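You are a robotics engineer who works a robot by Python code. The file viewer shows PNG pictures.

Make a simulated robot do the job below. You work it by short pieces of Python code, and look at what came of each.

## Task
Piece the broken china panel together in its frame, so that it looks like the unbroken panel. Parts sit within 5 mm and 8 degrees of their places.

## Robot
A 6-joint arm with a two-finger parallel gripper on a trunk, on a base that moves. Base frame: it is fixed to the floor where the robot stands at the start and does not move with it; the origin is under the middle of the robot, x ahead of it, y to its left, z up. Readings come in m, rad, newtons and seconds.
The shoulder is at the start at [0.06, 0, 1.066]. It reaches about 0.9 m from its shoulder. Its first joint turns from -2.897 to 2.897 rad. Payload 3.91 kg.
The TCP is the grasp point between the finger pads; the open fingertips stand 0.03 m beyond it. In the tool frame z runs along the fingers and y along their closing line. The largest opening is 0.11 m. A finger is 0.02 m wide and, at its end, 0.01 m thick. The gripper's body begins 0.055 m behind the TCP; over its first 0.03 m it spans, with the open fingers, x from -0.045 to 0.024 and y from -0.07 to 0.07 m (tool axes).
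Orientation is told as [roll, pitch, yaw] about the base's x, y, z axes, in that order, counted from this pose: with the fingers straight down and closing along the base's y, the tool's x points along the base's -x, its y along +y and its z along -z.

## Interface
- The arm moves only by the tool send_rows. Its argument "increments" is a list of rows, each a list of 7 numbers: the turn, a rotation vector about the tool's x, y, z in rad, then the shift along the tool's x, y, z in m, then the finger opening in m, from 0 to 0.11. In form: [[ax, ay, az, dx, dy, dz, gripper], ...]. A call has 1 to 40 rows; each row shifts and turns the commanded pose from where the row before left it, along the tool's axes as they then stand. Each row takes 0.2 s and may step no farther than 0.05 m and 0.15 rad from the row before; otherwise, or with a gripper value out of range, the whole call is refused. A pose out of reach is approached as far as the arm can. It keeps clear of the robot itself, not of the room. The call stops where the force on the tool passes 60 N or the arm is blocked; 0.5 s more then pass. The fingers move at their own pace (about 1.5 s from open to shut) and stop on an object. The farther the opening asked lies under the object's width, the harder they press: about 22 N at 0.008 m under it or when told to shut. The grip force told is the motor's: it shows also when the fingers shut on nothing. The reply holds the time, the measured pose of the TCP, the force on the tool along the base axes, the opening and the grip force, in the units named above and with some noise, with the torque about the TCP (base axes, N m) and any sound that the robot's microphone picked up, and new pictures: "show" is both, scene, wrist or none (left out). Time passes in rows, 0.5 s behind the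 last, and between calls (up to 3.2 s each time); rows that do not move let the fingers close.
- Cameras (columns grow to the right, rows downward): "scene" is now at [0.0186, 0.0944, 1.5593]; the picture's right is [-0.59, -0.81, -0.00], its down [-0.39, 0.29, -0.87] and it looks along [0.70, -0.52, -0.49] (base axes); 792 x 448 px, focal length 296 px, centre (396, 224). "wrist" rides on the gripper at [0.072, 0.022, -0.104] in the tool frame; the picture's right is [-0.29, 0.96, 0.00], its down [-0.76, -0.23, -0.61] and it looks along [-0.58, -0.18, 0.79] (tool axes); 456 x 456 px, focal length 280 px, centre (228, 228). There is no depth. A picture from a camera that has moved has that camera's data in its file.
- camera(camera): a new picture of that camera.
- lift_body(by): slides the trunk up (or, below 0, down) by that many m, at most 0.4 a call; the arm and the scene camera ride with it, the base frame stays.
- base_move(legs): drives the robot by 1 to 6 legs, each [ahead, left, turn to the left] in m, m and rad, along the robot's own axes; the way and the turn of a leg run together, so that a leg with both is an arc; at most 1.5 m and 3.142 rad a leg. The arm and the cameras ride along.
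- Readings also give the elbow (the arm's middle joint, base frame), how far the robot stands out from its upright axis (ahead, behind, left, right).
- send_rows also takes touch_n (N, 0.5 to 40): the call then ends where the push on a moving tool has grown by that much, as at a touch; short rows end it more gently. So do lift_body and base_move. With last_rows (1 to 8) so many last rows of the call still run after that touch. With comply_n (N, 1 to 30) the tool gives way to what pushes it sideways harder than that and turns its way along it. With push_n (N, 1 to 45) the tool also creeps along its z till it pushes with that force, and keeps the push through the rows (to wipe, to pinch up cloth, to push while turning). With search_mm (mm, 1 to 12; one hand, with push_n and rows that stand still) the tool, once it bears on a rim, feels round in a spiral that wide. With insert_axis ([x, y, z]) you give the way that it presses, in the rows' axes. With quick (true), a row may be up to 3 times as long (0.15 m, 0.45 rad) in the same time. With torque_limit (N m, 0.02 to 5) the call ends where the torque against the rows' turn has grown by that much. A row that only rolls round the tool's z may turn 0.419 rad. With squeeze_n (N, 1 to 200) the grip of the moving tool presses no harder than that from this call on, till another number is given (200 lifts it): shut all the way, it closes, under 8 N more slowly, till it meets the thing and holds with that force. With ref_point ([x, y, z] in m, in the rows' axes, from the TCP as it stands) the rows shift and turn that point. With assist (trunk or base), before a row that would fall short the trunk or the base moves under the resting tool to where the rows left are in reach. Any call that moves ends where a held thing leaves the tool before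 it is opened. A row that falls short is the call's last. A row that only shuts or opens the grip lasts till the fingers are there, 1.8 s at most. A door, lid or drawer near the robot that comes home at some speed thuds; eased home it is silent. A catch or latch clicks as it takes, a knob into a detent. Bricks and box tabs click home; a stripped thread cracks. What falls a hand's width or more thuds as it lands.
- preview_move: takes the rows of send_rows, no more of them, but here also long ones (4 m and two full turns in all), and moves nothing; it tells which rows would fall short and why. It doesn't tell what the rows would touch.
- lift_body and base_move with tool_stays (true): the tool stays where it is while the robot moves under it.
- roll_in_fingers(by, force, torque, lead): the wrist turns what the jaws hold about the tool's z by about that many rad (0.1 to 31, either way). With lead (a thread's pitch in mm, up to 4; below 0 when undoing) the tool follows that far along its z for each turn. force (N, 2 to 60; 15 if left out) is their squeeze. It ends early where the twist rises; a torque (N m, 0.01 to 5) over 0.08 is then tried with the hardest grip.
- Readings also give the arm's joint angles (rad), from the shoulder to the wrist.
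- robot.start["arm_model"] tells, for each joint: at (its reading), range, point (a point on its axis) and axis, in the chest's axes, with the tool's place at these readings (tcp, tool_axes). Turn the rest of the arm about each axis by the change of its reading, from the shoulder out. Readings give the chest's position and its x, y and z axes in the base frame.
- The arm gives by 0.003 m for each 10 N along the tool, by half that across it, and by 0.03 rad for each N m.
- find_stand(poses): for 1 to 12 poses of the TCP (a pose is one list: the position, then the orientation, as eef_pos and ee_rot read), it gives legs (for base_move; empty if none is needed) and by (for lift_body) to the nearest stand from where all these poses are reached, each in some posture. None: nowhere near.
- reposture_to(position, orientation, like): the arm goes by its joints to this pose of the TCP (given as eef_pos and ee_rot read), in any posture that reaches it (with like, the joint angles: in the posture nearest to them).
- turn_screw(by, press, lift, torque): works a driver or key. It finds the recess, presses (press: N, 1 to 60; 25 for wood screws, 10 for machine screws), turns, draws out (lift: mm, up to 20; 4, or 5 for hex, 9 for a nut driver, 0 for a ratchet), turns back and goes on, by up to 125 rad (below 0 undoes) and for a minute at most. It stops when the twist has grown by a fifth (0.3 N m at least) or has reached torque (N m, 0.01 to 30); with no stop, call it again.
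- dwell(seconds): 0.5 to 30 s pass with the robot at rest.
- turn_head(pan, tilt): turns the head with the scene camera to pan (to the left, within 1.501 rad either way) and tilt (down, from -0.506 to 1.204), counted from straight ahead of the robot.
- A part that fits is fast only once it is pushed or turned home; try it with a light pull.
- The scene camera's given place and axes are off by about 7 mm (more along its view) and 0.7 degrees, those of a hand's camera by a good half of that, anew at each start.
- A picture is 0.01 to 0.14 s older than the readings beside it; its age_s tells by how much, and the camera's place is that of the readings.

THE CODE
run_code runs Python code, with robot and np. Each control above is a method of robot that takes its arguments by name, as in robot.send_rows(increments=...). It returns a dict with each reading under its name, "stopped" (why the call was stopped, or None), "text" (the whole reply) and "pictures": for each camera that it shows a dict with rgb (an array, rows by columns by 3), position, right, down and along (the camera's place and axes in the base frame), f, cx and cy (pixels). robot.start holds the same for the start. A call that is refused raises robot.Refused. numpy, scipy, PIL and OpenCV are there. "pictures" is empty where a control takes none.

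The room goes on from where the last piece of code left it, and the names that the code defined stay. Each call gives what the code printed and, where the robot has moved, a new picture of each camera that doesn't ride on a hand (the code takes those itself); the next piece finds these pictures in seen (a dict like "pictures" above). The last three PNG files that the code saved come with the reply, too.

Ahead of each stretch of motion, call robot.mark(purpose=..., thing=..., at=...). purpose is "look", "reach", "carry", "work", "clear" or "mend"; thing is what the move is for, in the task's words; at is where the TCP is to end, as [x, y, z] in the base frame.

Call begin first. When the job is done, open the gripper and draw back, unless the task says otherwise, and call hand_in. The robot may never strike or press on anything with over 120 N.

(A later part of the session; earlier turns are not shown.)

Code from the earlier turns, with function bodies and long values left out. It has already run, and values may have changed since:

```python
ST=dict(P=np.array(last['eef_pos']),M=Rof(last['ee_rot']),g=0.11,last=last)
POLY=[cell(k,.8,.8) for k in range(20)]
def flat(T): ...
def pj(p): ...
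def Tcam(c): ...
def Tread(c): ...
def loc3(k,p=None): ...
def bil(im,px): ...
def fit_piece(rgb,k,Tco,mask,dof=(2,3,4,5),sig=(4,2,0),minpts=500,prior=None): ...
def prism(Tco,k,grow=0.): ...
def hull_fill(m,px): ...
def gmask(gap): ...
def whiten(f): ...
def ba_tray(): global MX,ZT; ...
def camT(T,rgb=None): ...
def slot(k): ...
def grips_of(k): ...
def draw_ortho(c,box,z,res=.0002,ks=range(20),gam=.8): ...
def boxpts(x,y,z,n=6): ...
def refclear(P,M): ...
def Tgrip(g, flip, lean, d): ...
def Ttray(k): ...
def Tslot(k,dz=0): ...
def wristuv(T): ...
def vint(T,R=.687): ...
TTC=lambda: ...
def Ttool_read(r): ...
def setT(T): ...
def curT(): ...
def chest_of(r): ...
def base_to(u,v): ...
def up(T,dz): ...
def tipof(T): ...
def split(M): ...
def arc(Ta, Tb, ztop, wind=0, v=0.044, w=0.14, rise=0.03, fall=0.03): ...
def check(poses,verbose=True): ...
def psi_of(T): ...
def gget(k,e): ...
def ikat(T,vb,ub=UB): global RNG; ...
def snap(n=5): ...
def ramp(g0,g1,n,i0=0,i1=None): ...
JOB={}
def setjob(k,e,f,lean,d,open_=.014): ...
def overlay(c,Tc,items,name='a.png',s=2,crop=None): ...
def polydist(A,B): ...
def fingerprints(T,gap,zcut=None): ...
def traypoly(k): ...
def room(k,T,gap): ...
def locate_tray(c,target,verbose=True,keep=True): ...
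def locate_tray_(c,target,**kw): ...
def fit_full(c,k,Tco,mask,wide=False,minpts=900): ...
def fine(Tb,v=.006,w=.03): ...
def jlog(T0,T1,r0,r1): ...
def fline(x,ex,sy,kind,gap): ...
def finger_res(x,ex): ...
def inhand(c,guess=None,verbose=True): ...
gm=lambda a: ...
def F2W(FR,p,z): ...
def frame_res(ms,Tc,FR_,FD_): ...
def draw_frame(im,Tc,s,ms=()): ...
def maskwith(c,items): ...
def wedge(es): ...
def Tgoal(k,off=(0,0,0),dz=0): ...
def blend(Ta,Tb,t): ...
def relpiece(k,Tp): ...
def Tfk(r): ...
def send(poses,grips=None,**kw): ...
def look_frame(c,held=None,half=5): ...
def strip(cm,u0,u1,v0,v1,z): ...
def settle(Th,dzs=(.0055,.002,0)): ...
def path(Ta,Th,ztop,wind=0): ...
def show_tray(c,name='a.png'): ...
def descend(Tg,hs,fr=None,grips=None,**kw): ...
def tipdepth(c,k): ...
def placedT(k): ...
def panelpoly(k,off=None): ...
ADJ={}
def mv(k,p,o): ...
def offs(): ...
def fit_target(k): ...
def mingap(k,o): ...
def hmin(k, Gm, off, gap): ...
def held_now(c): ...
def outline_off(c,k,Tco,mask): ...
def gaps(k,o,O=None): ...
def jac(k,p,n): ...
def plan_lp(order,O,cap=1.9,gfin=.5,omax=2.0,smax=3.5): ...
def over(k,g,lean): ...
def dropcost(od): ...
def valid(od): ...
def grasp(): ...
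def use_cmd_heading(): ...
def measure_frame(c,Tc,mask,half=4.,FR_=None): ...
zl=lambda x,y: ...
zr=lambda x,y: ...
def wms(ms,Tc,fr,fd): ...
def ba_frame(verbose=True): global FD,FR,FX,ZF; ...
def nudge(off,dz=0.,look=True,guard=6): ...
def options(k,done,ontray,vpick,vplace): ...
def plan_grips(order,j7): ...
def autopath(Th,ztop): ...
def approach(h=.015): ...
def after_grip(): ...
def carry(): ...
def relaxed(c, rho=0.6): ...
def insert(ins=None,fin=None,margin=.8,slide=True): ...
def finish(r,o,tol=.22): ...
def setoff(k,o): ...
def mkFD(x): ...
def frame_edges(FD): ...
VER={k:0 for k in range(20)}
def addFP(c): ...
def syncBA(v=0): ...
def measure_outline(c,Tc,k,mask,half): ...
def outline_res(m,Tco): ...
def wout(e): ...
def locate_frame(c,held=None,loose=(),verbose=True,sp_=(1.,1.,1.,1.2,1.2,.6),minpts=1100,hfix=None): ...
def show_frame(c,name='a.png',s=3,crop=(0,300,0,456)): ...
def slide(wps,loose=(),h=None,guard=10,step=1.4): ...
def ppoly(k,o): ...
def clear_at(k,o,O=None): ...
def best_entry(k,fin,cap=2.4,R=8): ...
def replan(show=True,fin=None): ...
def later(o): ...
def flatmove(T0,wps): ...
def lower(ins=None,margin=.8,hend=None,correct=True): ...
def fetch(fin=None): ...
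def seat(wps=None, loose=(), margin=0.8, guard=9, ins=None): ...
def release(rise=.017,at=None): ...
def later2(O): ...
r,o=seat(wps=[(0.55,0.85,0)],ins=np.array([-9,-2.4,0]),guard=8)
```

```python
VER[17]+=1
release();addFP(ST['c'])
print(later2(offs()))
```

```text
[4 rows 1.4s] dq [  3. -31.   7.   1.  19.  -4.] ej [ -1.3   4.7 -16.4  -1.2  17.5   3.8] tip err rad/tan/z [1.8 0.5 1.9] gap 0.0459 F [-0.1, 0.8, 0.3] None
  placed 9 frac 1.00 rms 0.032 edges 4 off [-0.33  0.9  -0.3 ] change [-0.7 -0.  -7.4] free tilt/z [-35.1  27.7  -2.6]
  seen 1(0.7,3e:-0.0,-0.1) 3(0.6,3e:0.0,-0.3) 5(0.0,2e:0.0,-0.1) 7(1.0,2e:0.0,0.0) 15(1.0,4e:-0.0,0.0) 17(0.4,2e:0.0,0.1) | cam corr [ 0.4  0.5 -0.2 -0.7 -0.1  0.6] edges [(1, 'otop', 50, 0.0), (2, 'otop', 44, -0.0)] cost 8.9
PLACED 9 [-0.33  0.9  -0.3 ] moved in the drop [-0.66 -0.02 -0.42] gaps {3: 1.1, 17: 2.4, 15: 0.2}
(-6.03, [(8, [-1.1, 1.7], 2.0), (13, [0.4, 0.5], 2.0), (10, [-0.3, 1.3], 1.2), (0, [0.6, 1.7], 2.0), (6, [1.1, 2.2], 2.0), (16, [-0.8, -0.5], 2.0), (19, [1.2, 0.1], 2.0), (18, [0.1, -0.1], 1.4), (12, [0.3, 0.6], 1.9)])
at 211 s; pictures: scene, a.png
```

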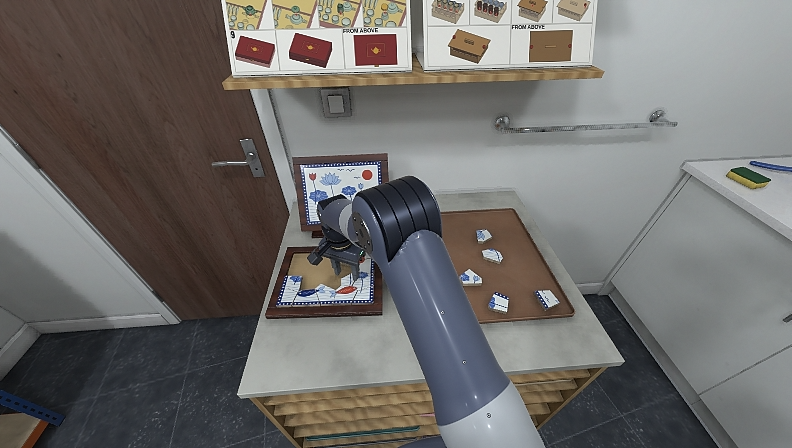

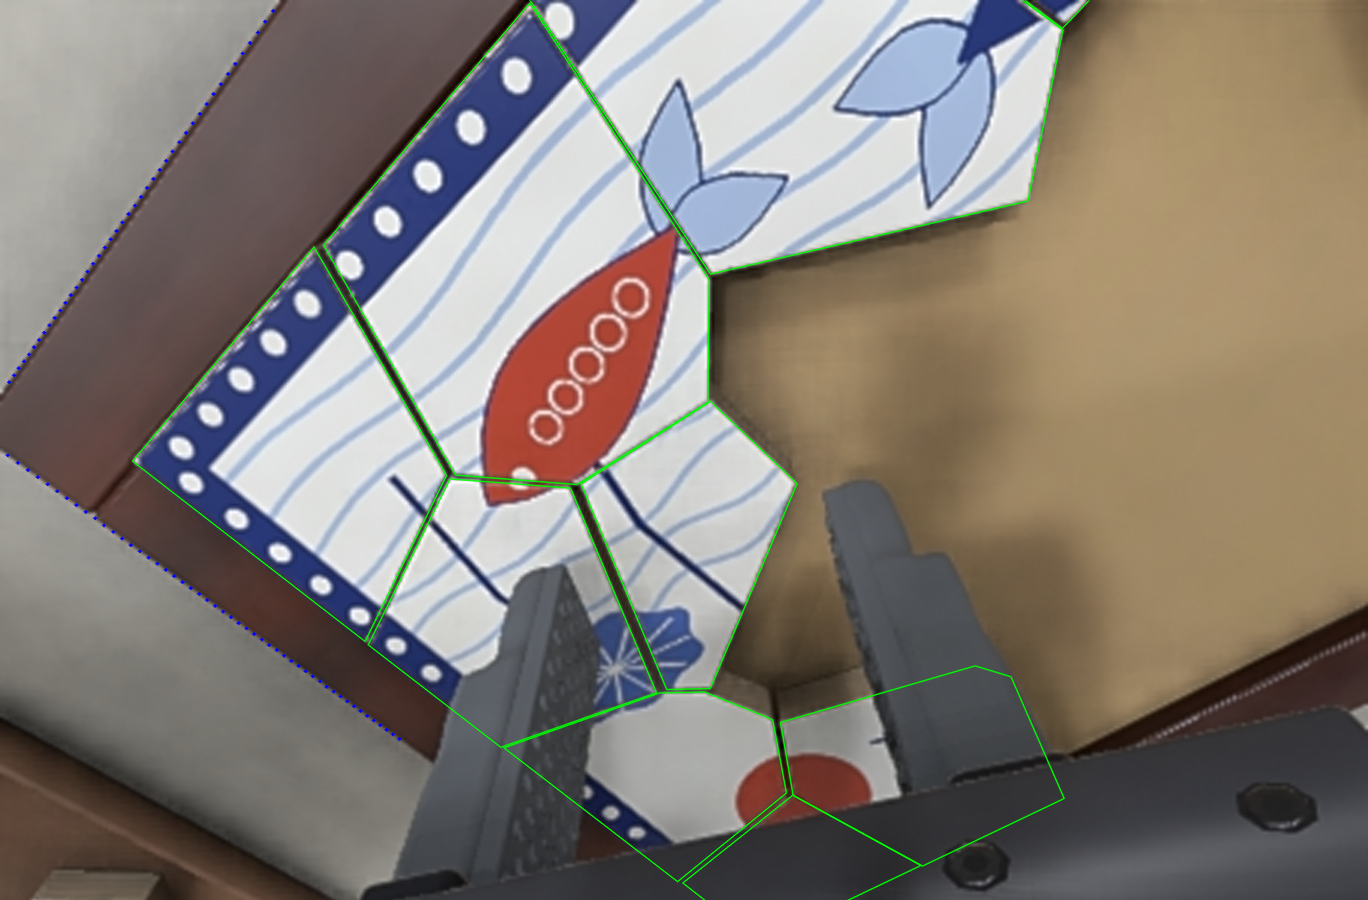

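```python
fetch()
```

```text
PIECE 8 {'e': 2.0, 'f': -1.0, 'lean': -0.0, 'd': 0.0049, 'ja': -1.36, 'jb': 1.33, 'room': 7.4}
rows 19 ikerr 0.0000 j4min 1.01 j6 1.07..1.12 j7 -1.36..0.88 refclear 0.132 wristz 1.11
  [19 rows 4.2s] dq [  450.    41.   -37.     4.    -7. -2256.] ej [-3.2 -0.9 -3.4 -0.7  5.1  7.3] tip err rad/tan/z [0.4 1.7 1.5] gap 0.0731 F [0.2, 0.6, 0.2] None
  target moved [-0.1  0.2  2.1] rms 0.028 tool vs wanted [-1.   1.1  2.3  2.8 -0.2  0.9] room [(7.2, 12, 'rim', 35.5), (91.1, 12, 'rim', 53.1)]
  [8 rows 2.5s] dq [ -1.  33.   4.   2. -39.  -6.] ej [-4.7 -2.4 -1.9 -3.8  9.2 12.6] tip err rad/tan/z [-0.8  2.   1.9] gap 0.0627 F [-0.3, -0.3, -0.1] None
  gripped: moved [-0.4  0.5  3.6] rms 0.034 tips [4.63 4.86 4.68 4.91] vs plan [-3.6  2.9 -0.5  0.6  0.1 -0.1] width 62.4 gap 62.7 force 10.2
rows 22 ikerr 0.0000 j4min 0.71 j6 1.06..1.27 j7 -1.36..1.32 refclear 0.129 wristz 1.11
  [22 rows 4.7s] dq [-589.  107. -298.    6.  184. 2664.] ej [  0.7   7.4 -18.    5.3  14.5   2.4] tip err rad/tan/z [1.7 0.7 0.8] gap 0.0627 F [0.0, 0.2, -1.9] None
  seen 1(0.8,2e:0.3,0.1) 2(1.0,2e:-0.1,0.2) 7(0.9,1e:0.1,0.1) 11(0.7,2e:0.0,0.2) 14(1.0,2e:-0.2,0.3) 15(0.9,2e:0.2,0.1) 17(0.0,1e:0.0,0.1) | cam corr [ 0.9 -0.3  0.8 -0.4  0.3  0.7] edges [(1, 'otop', 13, -0.1), (2, 'otop', 76, 0.1), (3, 'otop', 33, -0.0)] cost 12.4
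  HELD x,y,deg,h [-1.81 -2.62 -0.21 15.96] sd [0.07 0.08 0.04 0.12]
  slip [-1.52  0.03 -0.04]
  plan: down at [ 0.82 -1.36 -0.55] room 2.40 home [-1.17  1.82 -0.55] {2: 0.25, 11: 5.53, 1: 1.96, 14: 0.19} later (-5.66, [(10, 1.2), (18, 1.4)])
at 222 s; pictures: scene, a.png, b.png
```

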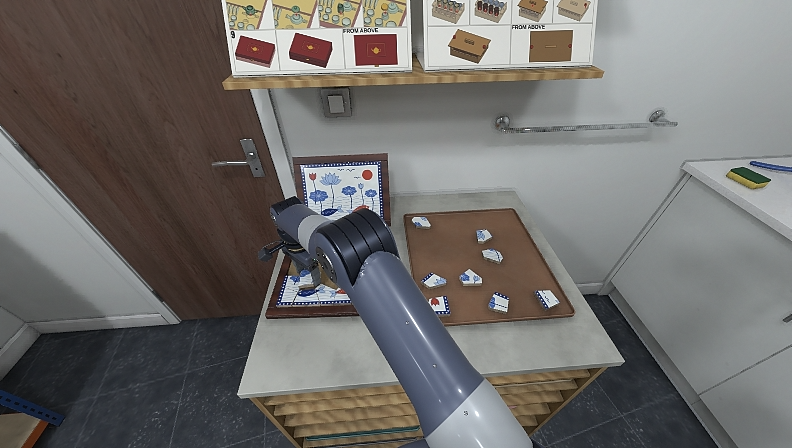

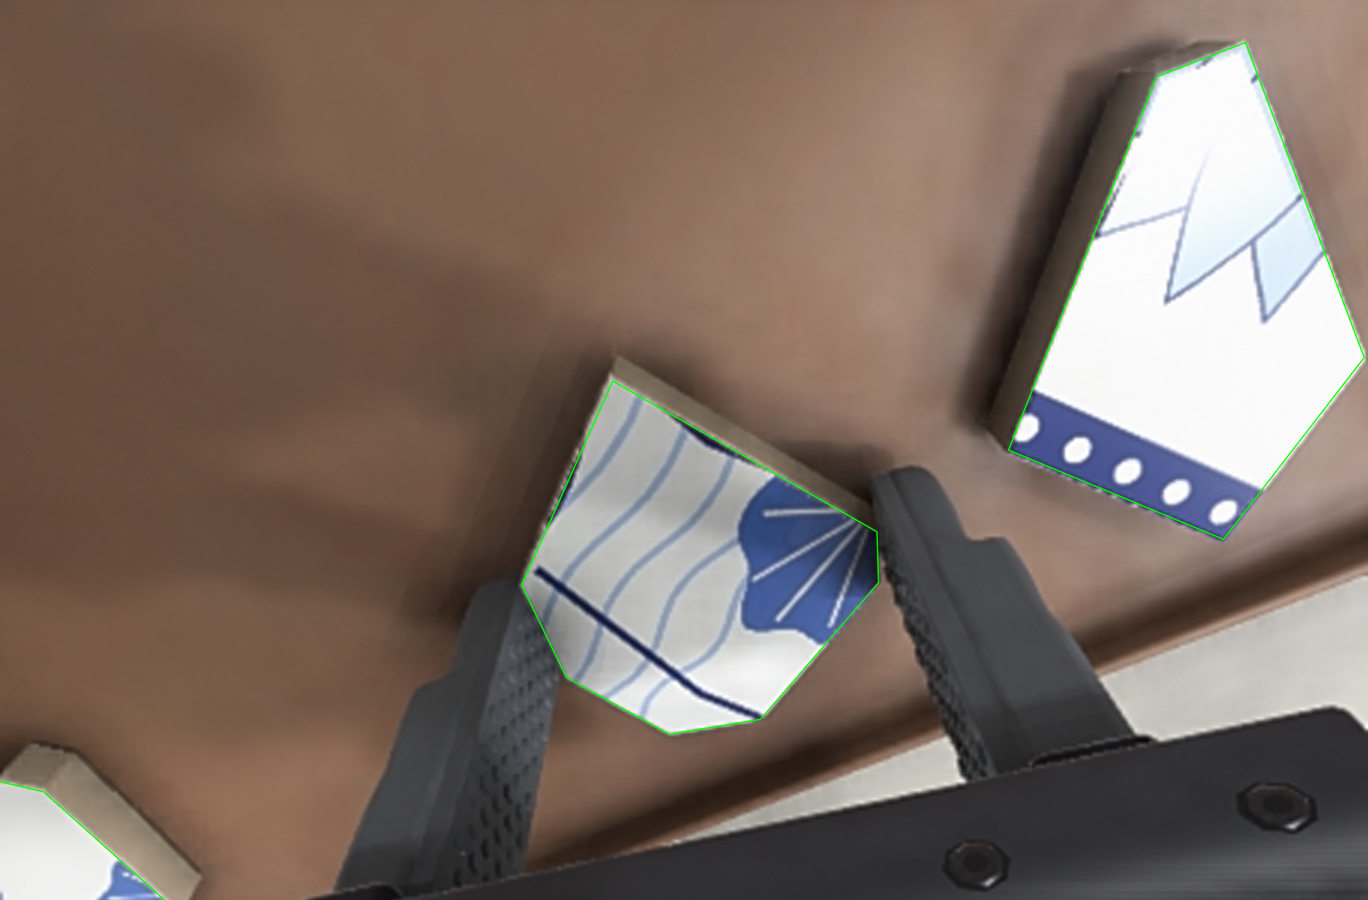

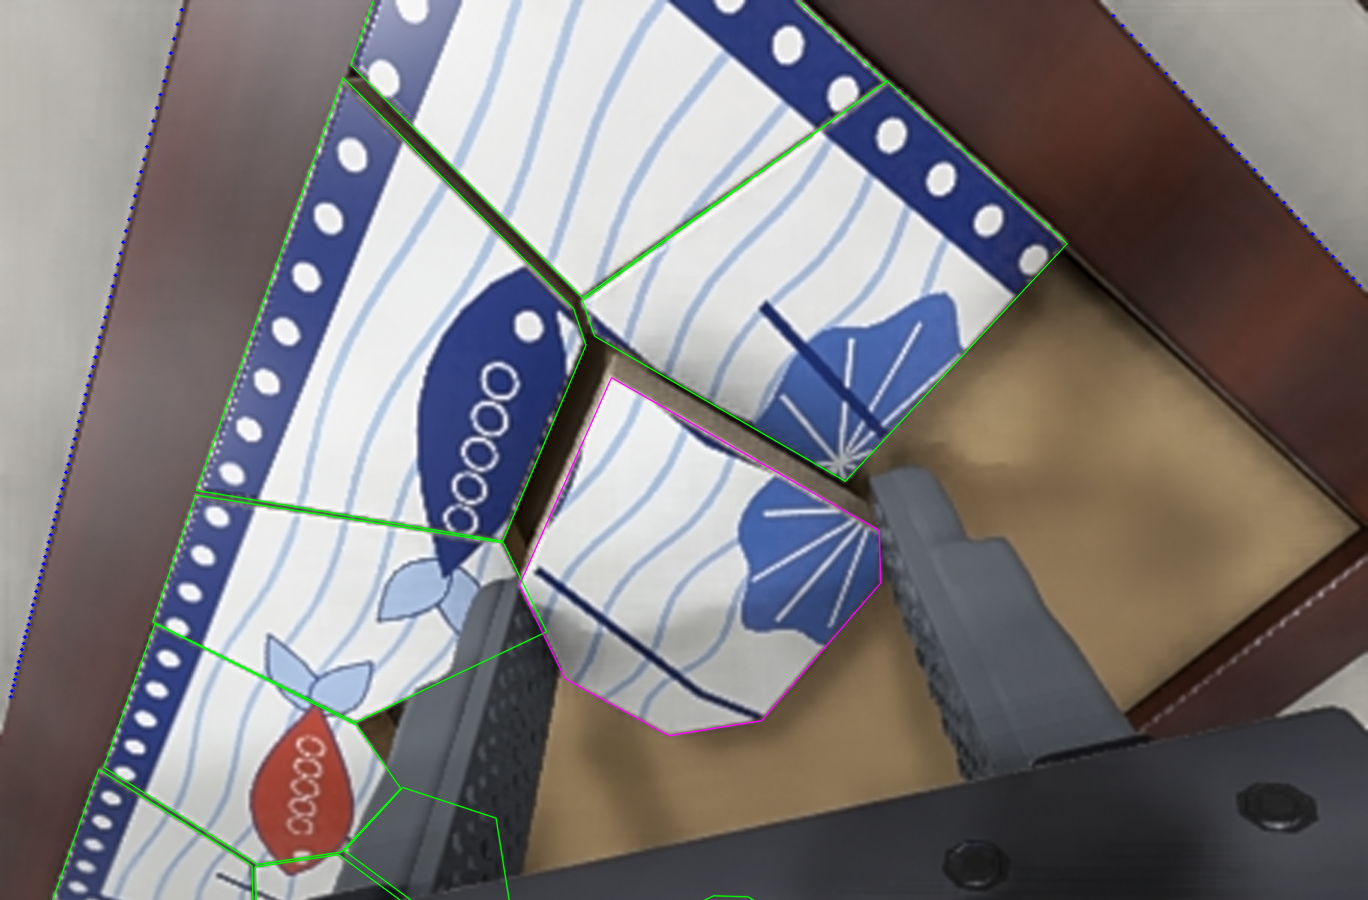

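```python
print(clear_at(8,[0.7,-2.2,-.3]),later([-1.1,1.9,-.3]),clear_at(8,[-1.1,1.9,-.3]))
r,o=seat(wps=[(-1.15,1.95,-.4)],ins=np.array([0.7,-2.2,-.3]),margin=1.2,loose=(2,14),guard=8)
print(later(o))
```

```text
{2: 4.11, 1: 3.0, 14: 2.22} (-5.65, [(10, 1.2), (18, 1.4)]) {2: 0.28, 11: 5.52, 1: 1.82, 14: 0.12}
  down at [ 0.7 -2.2 -0.3] {2: 4.11, 1: 3.0, 14: 2.22}
  [12 rows 2.6s] dq [ -4.  -6.  46.  -5. -45.  -2.] ej [  1.1   5.5 -15.3   5.3  13.7   6.5] tip err rad/tan/z [1.4 0.5 1.1] gap 0.0627 F [-1.0, -0.6, 0.8] None
  placed 2 frac 1.00 rms 0.026 edges 2 off [1.05 1.29 0.19] change [-0.1  0.   0.4] free tilt/z [-0.   4.8 -0.1]
  placed 14 frac 0.97 rms 0.024 edges 2 off [-0.61  1.54 -0.55] change [-0.1  0.   0. ] free tilt/z [12.8 -1.7  0.5]
  seen 1(0.7,2e:0.1,0.2) 7(0.6,1e:0.2,0.1) 11(0.7,2e:-0.0,-0.0) 15(0.8,2e:0.2,0.1) | cam corr [ 0.6  0.7 -0.2 -0.4  0.5  0.5] edges [(2, 'otop', 75, 0.0), (3, 'otop', 25, -0.0)] cost 9.6
  HELD x,y,deg,h [-0.84  2.07 -0.23  6.13] sd [0.07 0.08 0.04 0.12]
  NOW [-0.84  2.07 -0.23  6.13] wanted [-1.15  1.95 -0.4 ] 6.2 gaps {2: 0.13, 11: 5.48, 1: 1.62, 14: 0.41} slip [-1.2  0.  -0. ]
(-5.47, [(10, 1.1), (18, 1.5)])
at 225 s; pictures: scene, a.png
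```

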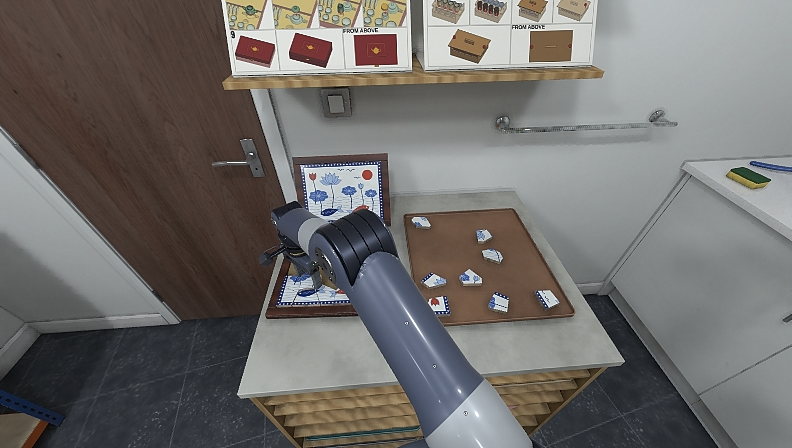

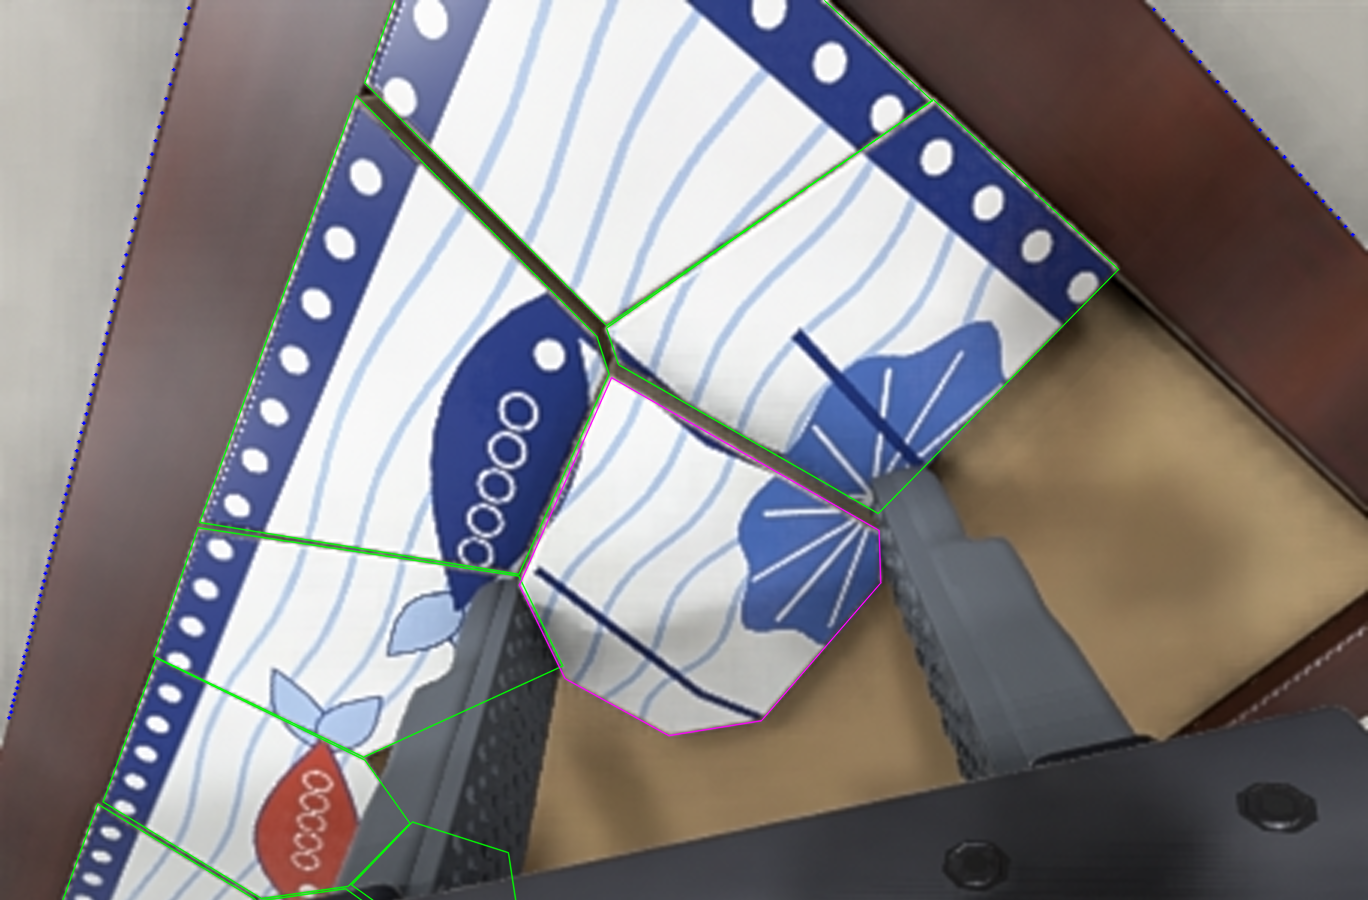

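```python
release();addFP(ST['c'])
print(later2(offs()))
for j in (13,10,0,6,16,19,18,12): print(j,POLY[j].round().tolist(),ADJ[j] if isinstance(ADJ,(dict,list)) else '')
```

```text
[4 rows 1.4s] dq [ -1. -31.  12.  -5.  15.  -6.] ej [  1.2   9.9 -21.8   5.4  15.9  -2.7] tip err rad/tan/z [2.4 0.4 0.5] gap 0.0696 F [-1.2, 0.1, -0.6] None
  placed 8 frac 1.00 rms 0.028 edges 5 off [-0.93  2.29 -0.43] change [-0.1  0.2 -3.5] free tilt/z [10.1 -1.6  0.5]
  seen 1(0.7,3e:0.1,0.0) 2(1.0,2e:0.1,0.1) 7(0.9,1e:-0.0,0.0) 11(0.7,2e:0.0,0.0) 14(1.0,2e:-0.1,-0.0) 15(0.7,2e:-0.0,0.0) | cam corr [ 0.6  0.5  0.3 -0.6  0.3  0.6] edges [(1, 'otop', 19, -0.1), (2, 'otop', 102, 0.0), (3, 'otop', 37, -0.0)] cost 11.2
PLACED 8 [-0.93  2.29 -0.43] moved in the drop [-0.1   0.22 -0.2 ] gaps {1: 1.8, 2: 0.0, 14: 0.5}
(-5.54, [(13, [0.3, 0.5], 2.0), (10, [-0.3, 1.3], 1.1), (0, [0.6, 1.7], 2.0), (6, [1.1, 2.2], 2.0), (16, [-0.8, 0.1], 2.0), (19, [1.2, 0.2], 2.0), (18, [0.2, 0.4], 1.5), (12, [0.2, 0.6], 1.9)])
13 [[145.0, 96.0], [159.0, 55.0], [203.0, 69.0], [210.0, 85.0], [165.0, 114.0]] [(0, array([145.244,  96.153]), array([159.4589,  55.0088]), array([-0.9452, -0.3265])), (5, array([159.4589,  55.0088]), array([202.7092,  69.2614]), array([ 0.313 , -0.9498])), (3, array([202.7092,  69.2614]), array([209.5828,  85.4823]), array([ 0.9207, -0.3902])), (9, array([209.5828,  85.4823]), array([165.3778, 113.6502]), array([0.5374, 0.8433])), (10, array([165.3778, 113.6502]), array([145.244,  96.153]), array([-0.656 ,  0.7548]))]
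10 [[155.0, 154.0], [110.0, 130.0], [111.0, 106.0], [144.0, 97.0], [165.0, 115.0], [167.0, 138.0]] [(1, array([154.6915, 153.8749]), array([109.6531, 129.7103]), array([-0.4728,  0.8812])), (8, array([109.6531, 129.7103]), array([110.7322, 105.7073]), array([-0.999 , -0.0449])), (0, array([110.7322, 105.7073]), array([144.1021,  97.2804]), array([-0.2448, -0.9696])), (13, array([144.1021,  97.2804]), array([164.547, 115.048]), array([ 0.656 , -0.7548])), (9, array([164.547, 115.048]), array([167.3873, 138.352 ]), array([ 0.9927, -0.121 ])), (15, array([167.3873, 138.352 ]), array([154.6915, 153.8749]), array([0.7741, 0.6331]))]
0 [[154.0, 47.0], [158.0, 54.0], [144.0, 96.0], [110.0, 104.0], [97.0, 91.0], [104.0, 57.0], [112.0, 50.0]] [(5, array([153.5024,  46.5248]), array([158.0817,  54.0954]), array([ 0.8556, -0.5176])), (13, array([158.0817,  54.0954]), array([143.6965,  95.7326]), array([0.9452, 0.3265])), (10, array([143.6965,  95.7326]), array([110.2001, 104.1915]), array([0.2448, 0.9696])), (8, array([110.2001, 104.1915]), array([96.9426, 91.146 ]), array([-0.7014,  0.7128])), (6, array([96.9426, 91.146 ]), array([104.1316,  57.0848]), array([-0.9784, -0.2065])), (12, array([104.1316,  57.0848]), array([112.4208,  49.9669]), array([-0.6515, -0.7587])), (19, array([112.4208,  49.9669]), array([153.5024,  46.5248]), array([-0.0835, -0.9965]))]
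6 [[102.0, 57.0], [95.0, 91.0], [59.0, 92.0], [50.0, 51.0], [58.0, 34.0]] [(0, array([102.4956,  57.0881]), array([95.415 , 90.6358]), array([0.9784, 0.2065])), (8, array([95.415 , 90.6358]), array([58.9311, 92.1619]), array([0.0418, 0.9991])), (18, array([58.9311, 92.1619]), array([49.7075, 50.5186]), array([-0.9763,  0.2162])), (16, array([49.7075, 50.5186]), array([57.8632, 34.2726]), array([-0.8937, -0.4487])), (12, array([57.8632, 34.2726]), array([102.4956,  57.0881]), array([ 0.4552, -0.8904]))]
16 [[1.0, 1.0], [54.0, 1.0], [57.0, 33.0], [48.0, 50.0], [1.0, 57.0]] [(-1, array([0.8, 0.8]), array([54.2402,  0.8   ]), array([ 0., -1.])), (12, array([54.2402,  0.8   ]), array([56.6953, 33.0329]), array([ 0.9971, -0.0759])), (6, array([56.6953, 33.0329]), array([48.3338, 49.6888]), array([0.8937, 0.4487])), (18, array([48.3338, 49.6888]), array([ 0.8   , 57.3002]), array([0.1581, 0.9874])), (-1, array([ 0.8   , 57.3002]), array([0.8, 0.8]), array([-1., -0.]))]
19 [[102.0, 1.0], [160.0, 1.0], [153.0, 45.0], [113.0, 48.0]] [(-1, array([101.7218,   0.8   ]), array([160.355,   0.8  ]), array([ 0., -1.])), (5, array([160.355,   0.8  ]), array([153.2399,  44.9412]), array([0.9873, 0.1591])), (0, array([153.2399,  44.9412]), array([112.7194,  48.3363]), array([0.0835, 0.9965])), (12, array([112.7194,  48.3363]), array([101.7218,   0.8   ]), array([-0.9743,  0.2254]))]
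18 [[48.0, 51.0], [57.0, 93.0], [50.0, 100.0], [1.0, 96.0], [1.0, 59.0]] [(6, array([48.2469, 51.3231]), array([57.416 , 92.7204]), array([ 0.9763, -0.2162])), (8, array([57.416 , 92.7204]), array([50.0958, 99.6661]), array([0.6883, 0.7254])), (14, array([50.0958, 99.6661]), array([ 0.8   , 96.2954]), array([-0.0682,  0.9977])), (-1, array([ 0.8   , 96.2954]), array([ 0.8   , 58.9206]), array([-1., -0.])), (16, array([ 0.8   , 58.9206]), array([48.2469, 51.3231]), array([-0.1581, -0.9874]))]
12 [[56.0, 1.0], [100.0, 1.0], [111.0, 49.0], [103.0, 56.0], [58.0, 33.0]] [(-1, array([55.8449,  0.8   ]), array([100.0796,   0.8   ]), array([ 0., -1.])), (19, array([100.0796,   0.8   ]), array([111.2075,  48.8998]), array([ 0.9743, -0.2254])), (0, array([111.2075,  48.8998]), array([103.2909,  55.6977]), array([0.6515, 0.7587])), (6, array([103.2909,  55.6977]), array([58.2734, 32.6853]), array([-0.4552,  0.8904])), (16, array([58.2734, 32.6853]), array([55.8449,  0.8   ]), array([-0.9971,  0.0759]))]
at 226 s; pictures: scene, a.png
```

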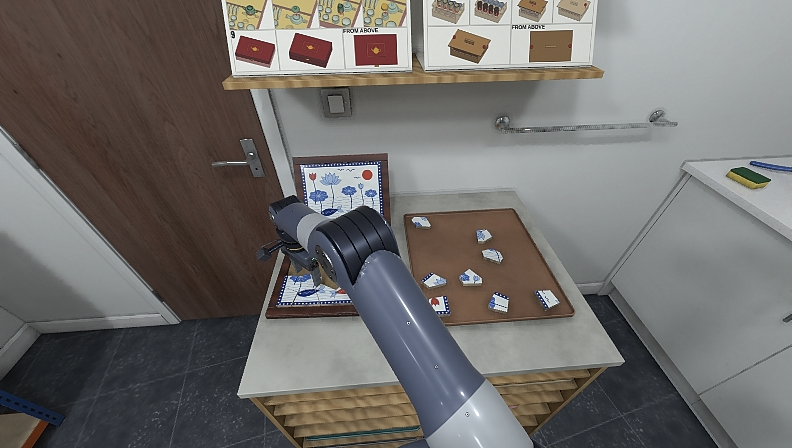

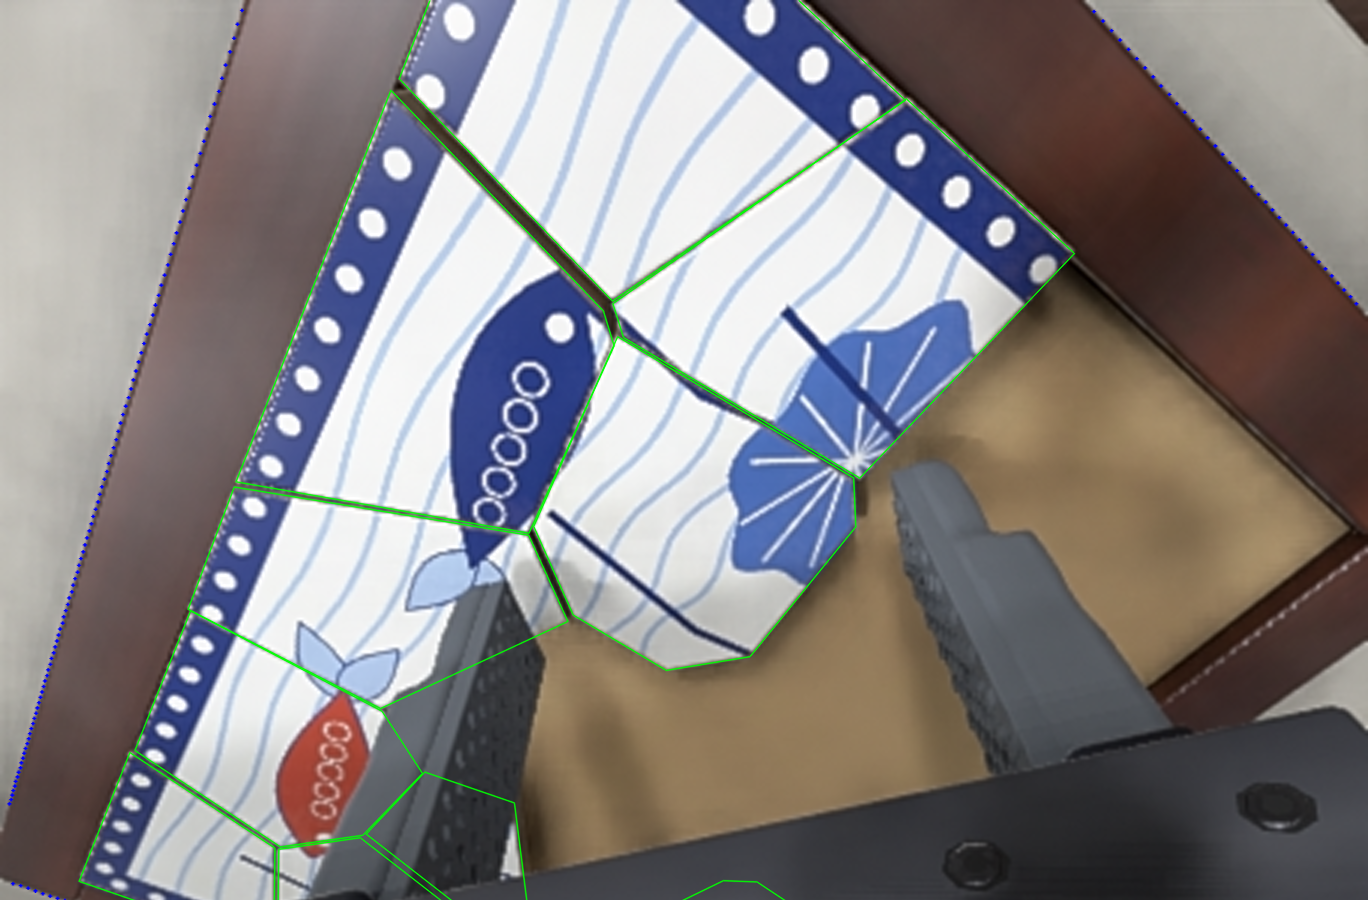

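```python
fetch()
```

```text
PIECE 13 {'e': 1.0, 'f': -1.0, 'lean': -0.0, 'd': 0.0049, 'ja': -0.83, 'jb': -0.77, 'room': 32.0}
rows 16 ikerr 0.0000 j4min 0.73 j6 0.90..1.25 j7 -0.83..1.31 refclear 0.172 wristz 0.00
  [16 rows 3.5s] dq [  814.  -289.   637.    -7.  -349. -2154.] ej [-5.5  0.9 -2.1  0.2  6.5 12.5] tip err rad/tan/z [-0.8  2.8  0. ] gap 0.0645 F [-0.3, 1.0, 0.7] None
  target moved [-0.  -0.1  2.9] rms 0.036 tool vs wanted [-4.1  2.3  5.6  2.9 -1.2  1.2] room [(31.9, 12, 'rim', 97.3), (60.5, 10, 'rim', 141.2)]
  [8 rows 2.8s] dq [ -1.  35.   3.  -2. -49. -11.] ej [-4.3 -2.4 -3.2 -0.5  8.6  5. ] tip err rad/tan/z [0.1 2.1 2. ] gap 0.054 F [-0.8, -1.2, 2.6] None
  gripped: moved [ 0.4 -0.4  0.2] rms 0.036 tips [3.26 3.23 3.26 3.22] vs plan [ 0.7 -0.3 -6.6  1.2  0.4 -1.7] width 53.8 gap 54.0 force 10.7
rows 15 ikerr 0.0000 j4min 0.87 j6 0.88..1.18 j7 -0.83..-0.76 refclear 0.139 wristz 1.11
  [15 rows 3.4s] dq [-652.  190. -480.   -1.  290.   65.] ej [ -2.3   7.1 -16.8   2.7  16.6   7.2] tip err rad/tan/z [1.3 2.  0.7] gap 0.054 F [0.8, -0.6, -1.3] None
  seen 1(1.0,3e:-0.2,-0.1) 2(0.6,1e:-0.3,-0.0) 3(1.0,5e:-0.1,0.1) 4(1.0,2e:-0.1,-0.1) 5(0.6,2e:-0.1,0.0) 9(1.0,4e:-0.0,0.1) 15(1.0,4e:-0.2,-0.1) 17(0.7,2e:-0.1,0.2) | cam corr [ 0.3  0.5 -0.9  0.2 -1.1  0.9] edges [(0, 'otop', 45, -0.0), (1, 'otop', 13, -0.1)] cost 17.2
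  HELD x,y,deg,h [-5.44  0.39  0.2  15.48] sd [0.07 0.11 0.04 0.09]
  slip [-7.6  -0.1  -0.05]
  plan: down at [-3.27  0.75  0.  ] room 2.44 home [ 0.25  0.59 -0.  ] {3: 0.78, 5: 1.18, 9: 0.67} later (-5.01, [(10, 1.1), (18, 1.5)])
at 236 s; pictures: scene, a.png, b.png
```

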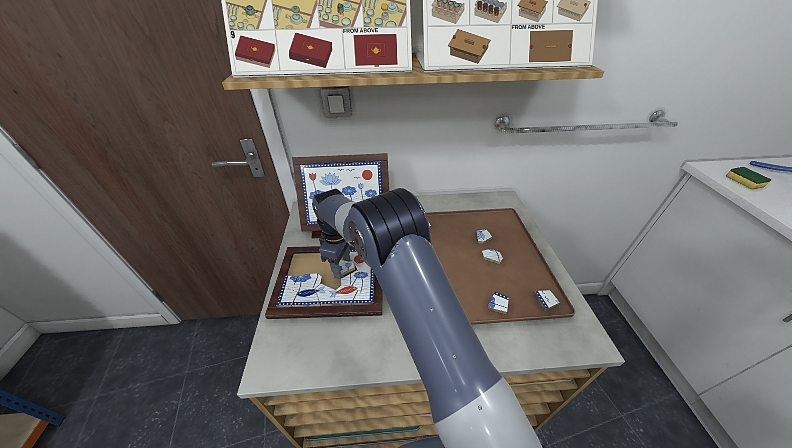

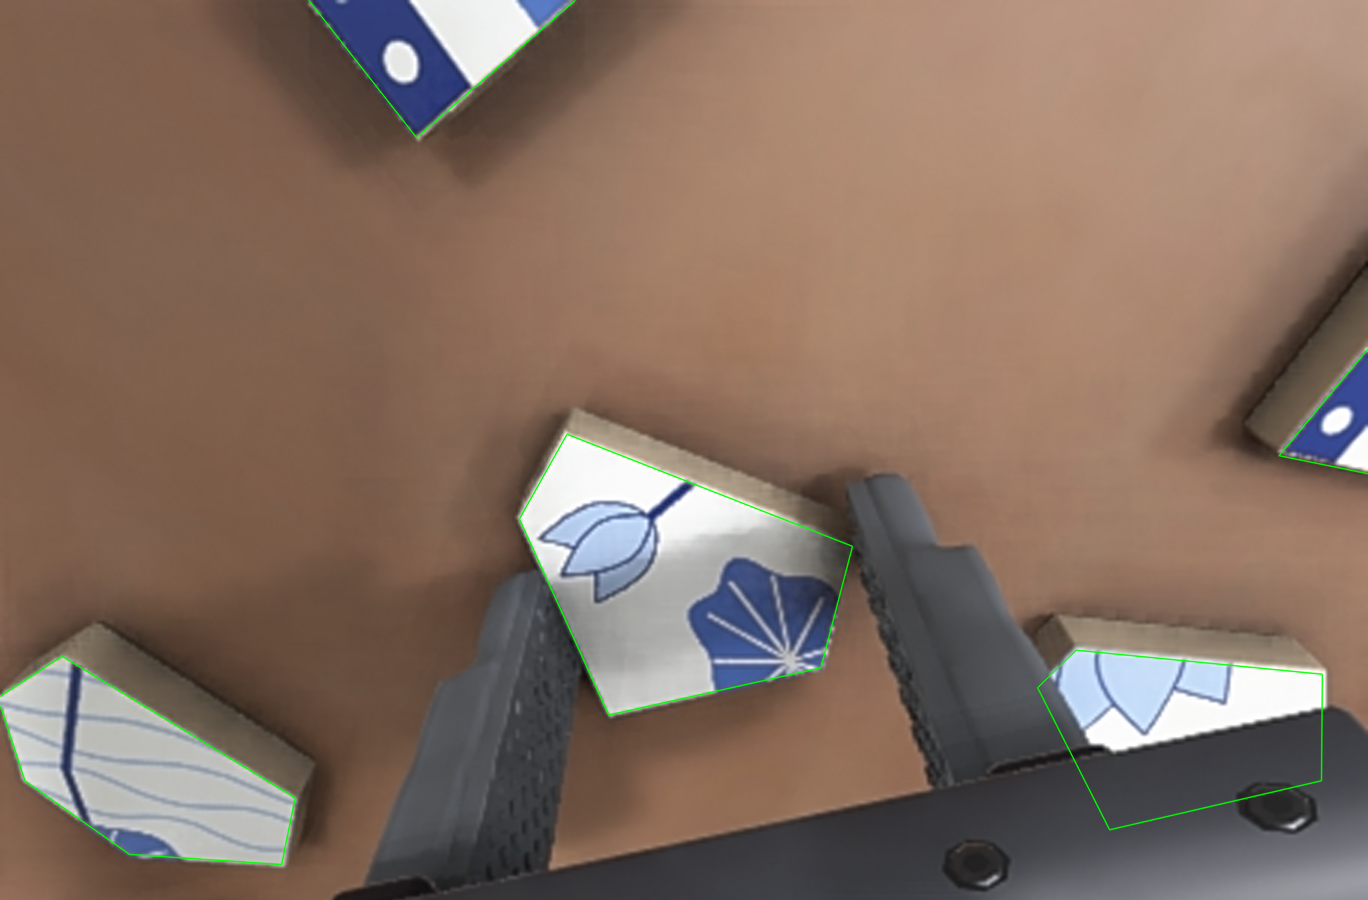

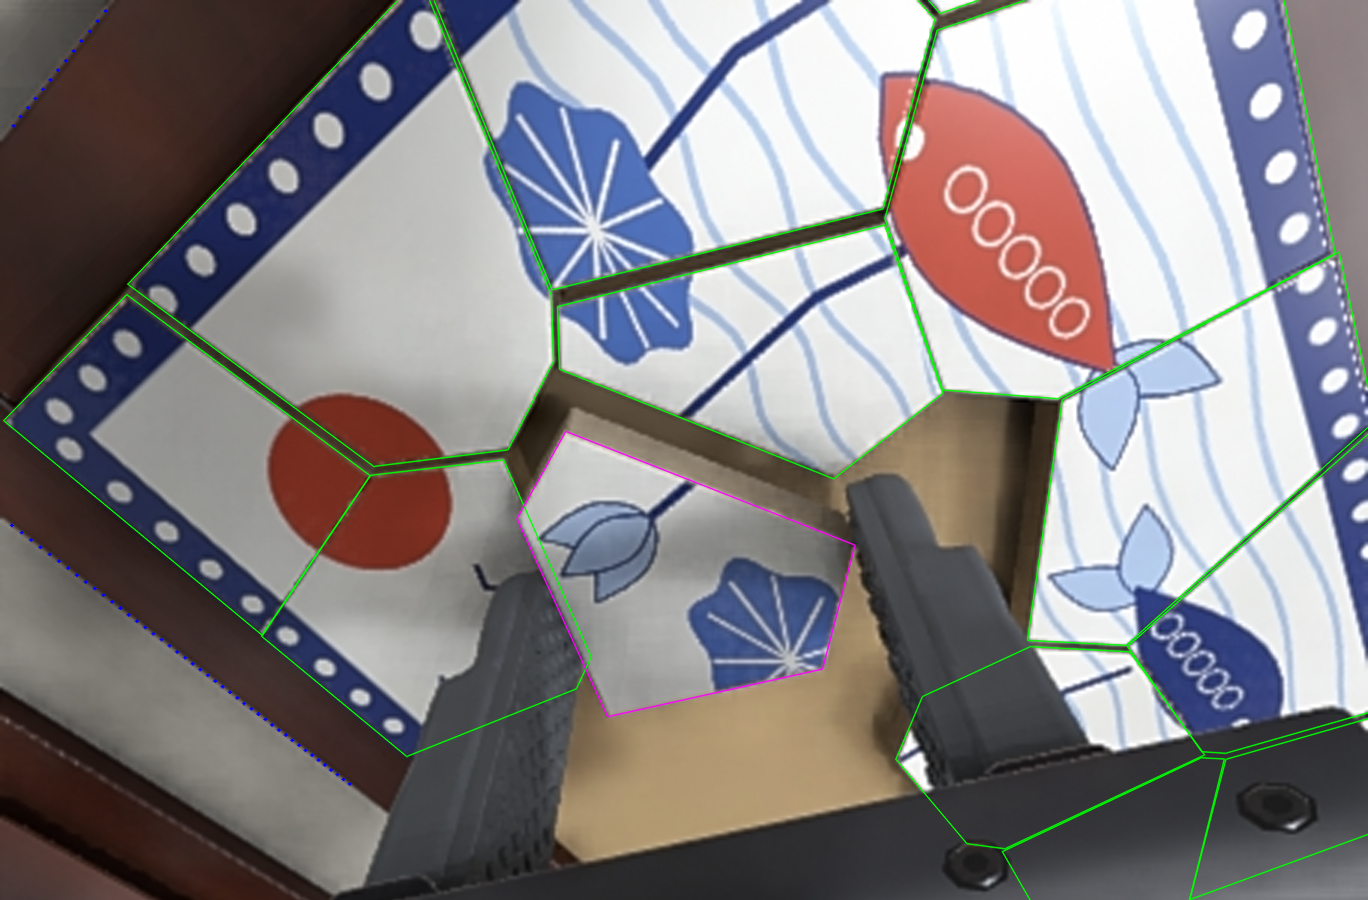

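```python
O=offs();print({k:v.round(2).tolist() for k,v in O.items()});print(ADJ[9])
O[9]=np.array([1.3,1.3,-.1]);print(clear_at(9,O[9],{k:v for k,v in O.items() if k!=9}));print(later2(O))
for w in ([1.2,2.4,0],[1.0,2.6,0]): print(w,clear_at(13,w),clear_at(13,w,O))
print(clear_at(13,[-5.44,.39,.2]),clear_at(13,[-4.8,1.0,0]))
k=13;gp=ST['c']['r']['finger_gap']+.007;print([hmin(k,JOB['Gm'],np.array(w,float),gp) for w in ([1.2,2.4,0],[-4.8,1,0])])
```

```text
{7: [1.15, 1.47, 0.07], 3: [0.66, 1.6, -0.14], 2: [0.9, 1.34, 0.13], 11: [-0.2, 0.86, -0.16], 17: [1.21, 1.39, 0.0], 15: [0.52, 0.52, 0.06], 1: [0.9, 1.26, -0.58], 4: [-0.15, 0.73, 0.29], 14: [-0.65, 1.52, -0.64], 5: [0.51, 0.19, 0.23], 9: [-0.34, 1.0, -0.35], 8: [-0.93, 2.29, -0.43]}
[(10, array([168.9413, 137.8777]), array([166.1591, 115.0496]), array([-0.9927,  0.121 ])), (13, array([166.1591, 115.0496]), array([210.5321,  86.7746]), array([-0.5374, -0.8433])), (3, array([210.5321,  86.7746]), array([217.9714,  92.6897]), array([ 0.6224, -0.7827])), (17, array([217.9714,  92.6897]), array([197.7708, 141.4773]), array([0.9239, 0.3826])), (15, array([197.7708, 141.4773]), array([168.9413, 137.8777]), array([-0.1239,  0.9923]))]
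{3: 0.19, 17: 0.76, 15: 0.11}
(-6.26, [(13, [0.5, -0.4], 2.0), (10, [-0.1, 1.3], 1.6), (0, [0.5, 1.7], 2.0), (6, [1.2, 1.4], 2.0), (16, [-0.2, -0.4], 1.9), (19, [1.1, -0.0], 2.0), (18, [0.3, 0.2], 1.6), (12, [0.5, 0.3], 1.6)])
[1.2, 2.4, 0] {3: 0.62, 5: 2.61, 9: -1.36} {3: 0.62, 5: 2.61, 9: -0.09}
[1.0, 2.6, 0] {3: 0.88, 5: 2.86, 9: -1.43} {3: 0.88, 5: 2.86, 9: -0.15}
{3: 5.95, 5: 2.88, 9: 3.82} {3: 5.6, 5: 3.18, 9: 3.06}
[np.float64(3.2732441448206533), np.float64(3.271602219601089)]
at 236 s; pictures: none, as the robot has not moved
```

```python
r,o=seat(wps=[(1.1,2.5,0),(1.1,2.55,0),(0.5,-0.3,0)],ins=np.array([-4.8,1.0,0]),margin=1.2,loose=(9,),guard=9)
print(later(o))
```

```text
down at [-4.8  1.   0. ] {3: 5.6, 5: 3.18, 9: 3.06}
  [15 rows 3.3s] dq [ 12.   4.  31.  -3. -42. -20.] ej [ -1.6   7.6 -18.5   2.7  18.8   9.9] tip err rad/tan/z [1.4 1.5 0.8] gap 0.054 F [-0.7, 1.1, 1.1] None
  placed 5 frac 0.42 rms 0.026 edges 2 off [ 0.36 -1.16  0.31] change [-0.1 -1.3  1.3] free tilt/z [-0.2  0.  -0.1]
  placed 9 frac 0.91 rms 0.033 edges 3 off [-0.39  1.14 -0.32] change [-0.1  0.1  0.4] free tilt/z [ 17.3 -25.1  -0.7]
  seen 1(0.9,3e:-0.2,0.2) 2(0.2,1e:-0.2,0.1) 3(1.0,4e:0.5,-0.2) 4(1.0,2e:0.2,-0.2) 7(0.0,1e:0.0,0.0) 15(1.0,4e:-0.2,0.1) 17(0.8,3e:-0.1,0.1) | cam corr [ 0.3  0.1 -0.6  0.1 -1.3  0.5] edges [(0, 'otop', 41, 0.0), (1, 'otop', 16, -0.0)] cost 18.3
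  HELD x,y,deg,h [ 0.9  -1.03  0.21  4.89] sd [0.06 0.12 0.04 0.1 ]
  NOW [ 0.9  -1.03  0.21  4.89] wanted [ 0.5 -0.3  0. ] 4.5 gaps {3: -0.03, 5: 0.72, 9: 1.69} slip [-8.4 -0.1 -0.1]
(-4.96, [(10, 1.1), (18, 1.5), (12, 1.8)])
at 239 s; pictures: scene, a.png
```

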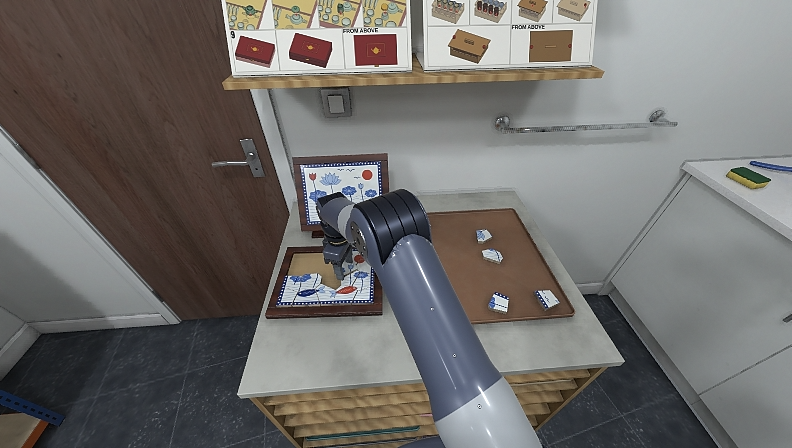

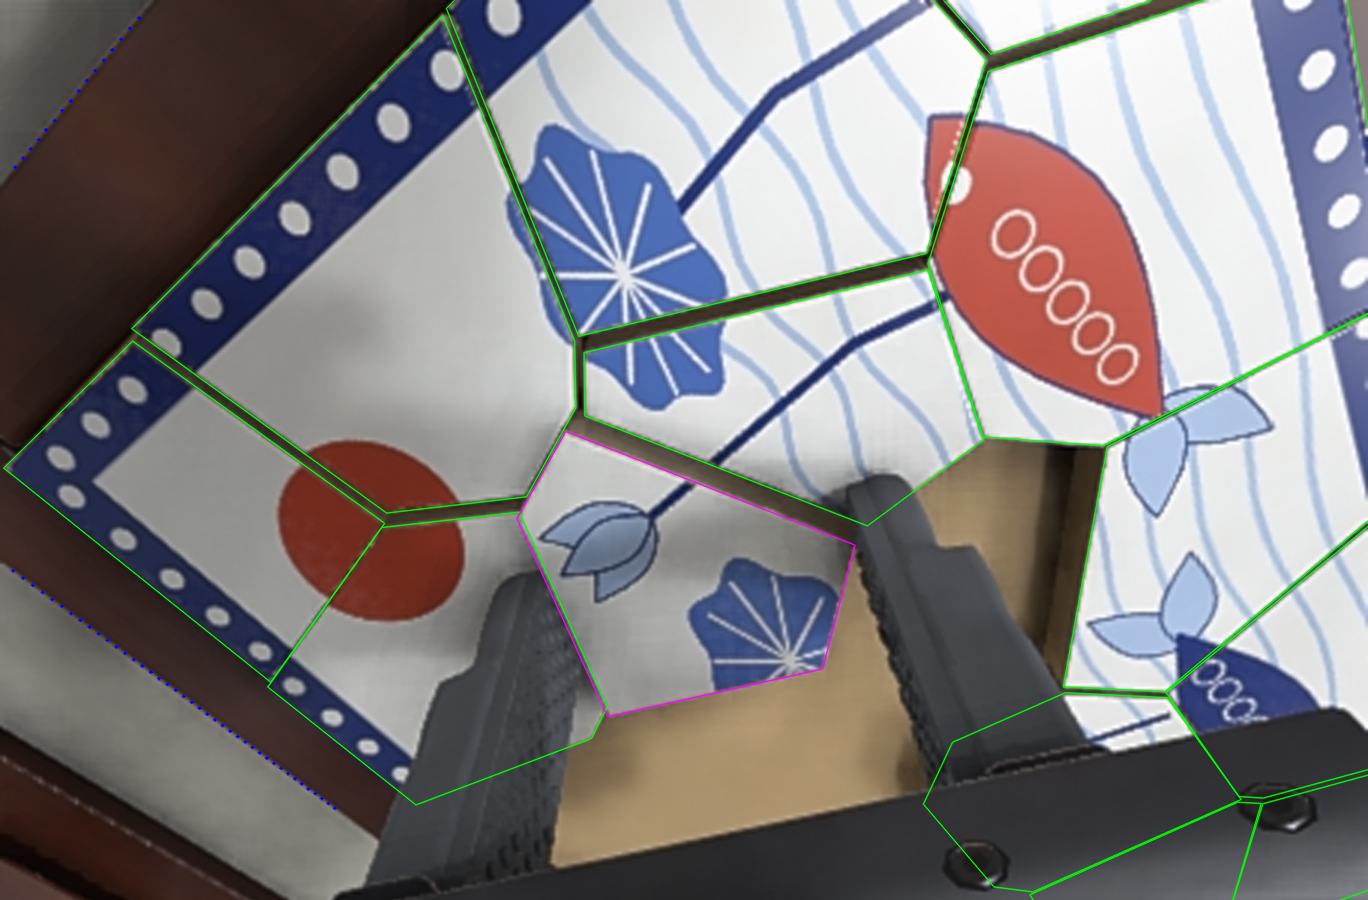

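```python
VER[5]+=1
r,o=slide([(1.3,2.7,0.1)],loose=(9,),guard=10,step=1.0)
print({k:v.round(2).tolist() for k,v in offs().items()})
```

```text
[6 rows 1.7s] dq [ -1. -17.  38.  -3. -29.  -9.] ej [ -2.3   4.9 -14.1   0.8  15.1   3.5] tip err rad/tan/z [1.1 1.6 1.1] gap 0.054 F [0.3, -0.1, 0.1] None
  placed 5 frac 0.42 rms 0.027 edges 2 off [ 0.11  1.14 -0.17] change [-0.4  2.3 -8.4] free tilt/z [-0.1 -0.  -0. ]
  placed 9 frac 0.89 rms 0.033 edges 0 off [ 1.73  2.42 -0.26] change [2.1 1.4 1. ] free tilt/z [ 26.6 -46.7  -0.8]
  placed 15 frac 1.00 rms 0.028 edges 3 off [ 0.56  1.55 -0.02] change [ 0.1  0.9 -1.1] free tilt/z [ 3.  -4.4  0.2]
  seen 1(0.9,3e:-0.1,-0.0) 2(0.2,1e:-0.1,-0.0) 3(1.0,4e:0.2,-0.1) 4(1.0,2e:0.0,-0.1) 7(0.0,1e:-0.1,-0.0) 17(0.8,3e:0.0,0.1) | cam corr [ 0.5  0.5  0.1 -0.2 -1.2  0.5] edges [(0, 'otop', 42, -0.1), (1, 'otop', 18, 0.0)] cost 21.3
  HELD x,y,deg,h [ 1.55  3.35 -0.24  4.82] sd [0.06 0.13 0.04 0.09]
  NOW [ 1.55  3.35 -0.24  4.82] wanted (1.3, 2.7, 0.1) gaps {5: 2.6, 3: 1.2, 9: 0.2} slip [-9.  -0.1 -0.1]
{7: [1.11, 1.45, 0.05], 3: [1.09, 1.36, 0.17], 2: [0.67, 1.43, 0.12], 11: [-0.2, 0.86, -0.16], 17: [1.16, 1.58, -0.1], 15: [0.56, 1.55, -0.02], 1: [0.67, 1.36, -0.58], 4: [0.01, 0.56, 0.41], 14: [-0.65, 1.52, -0.64], 5: [0.11, 1.14, -0.17], 9: [1.73, 2.42, -0.26], 8: [-0.93, 2.29, -0.43]}
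at 241 s; pictures: scene, a.png
```

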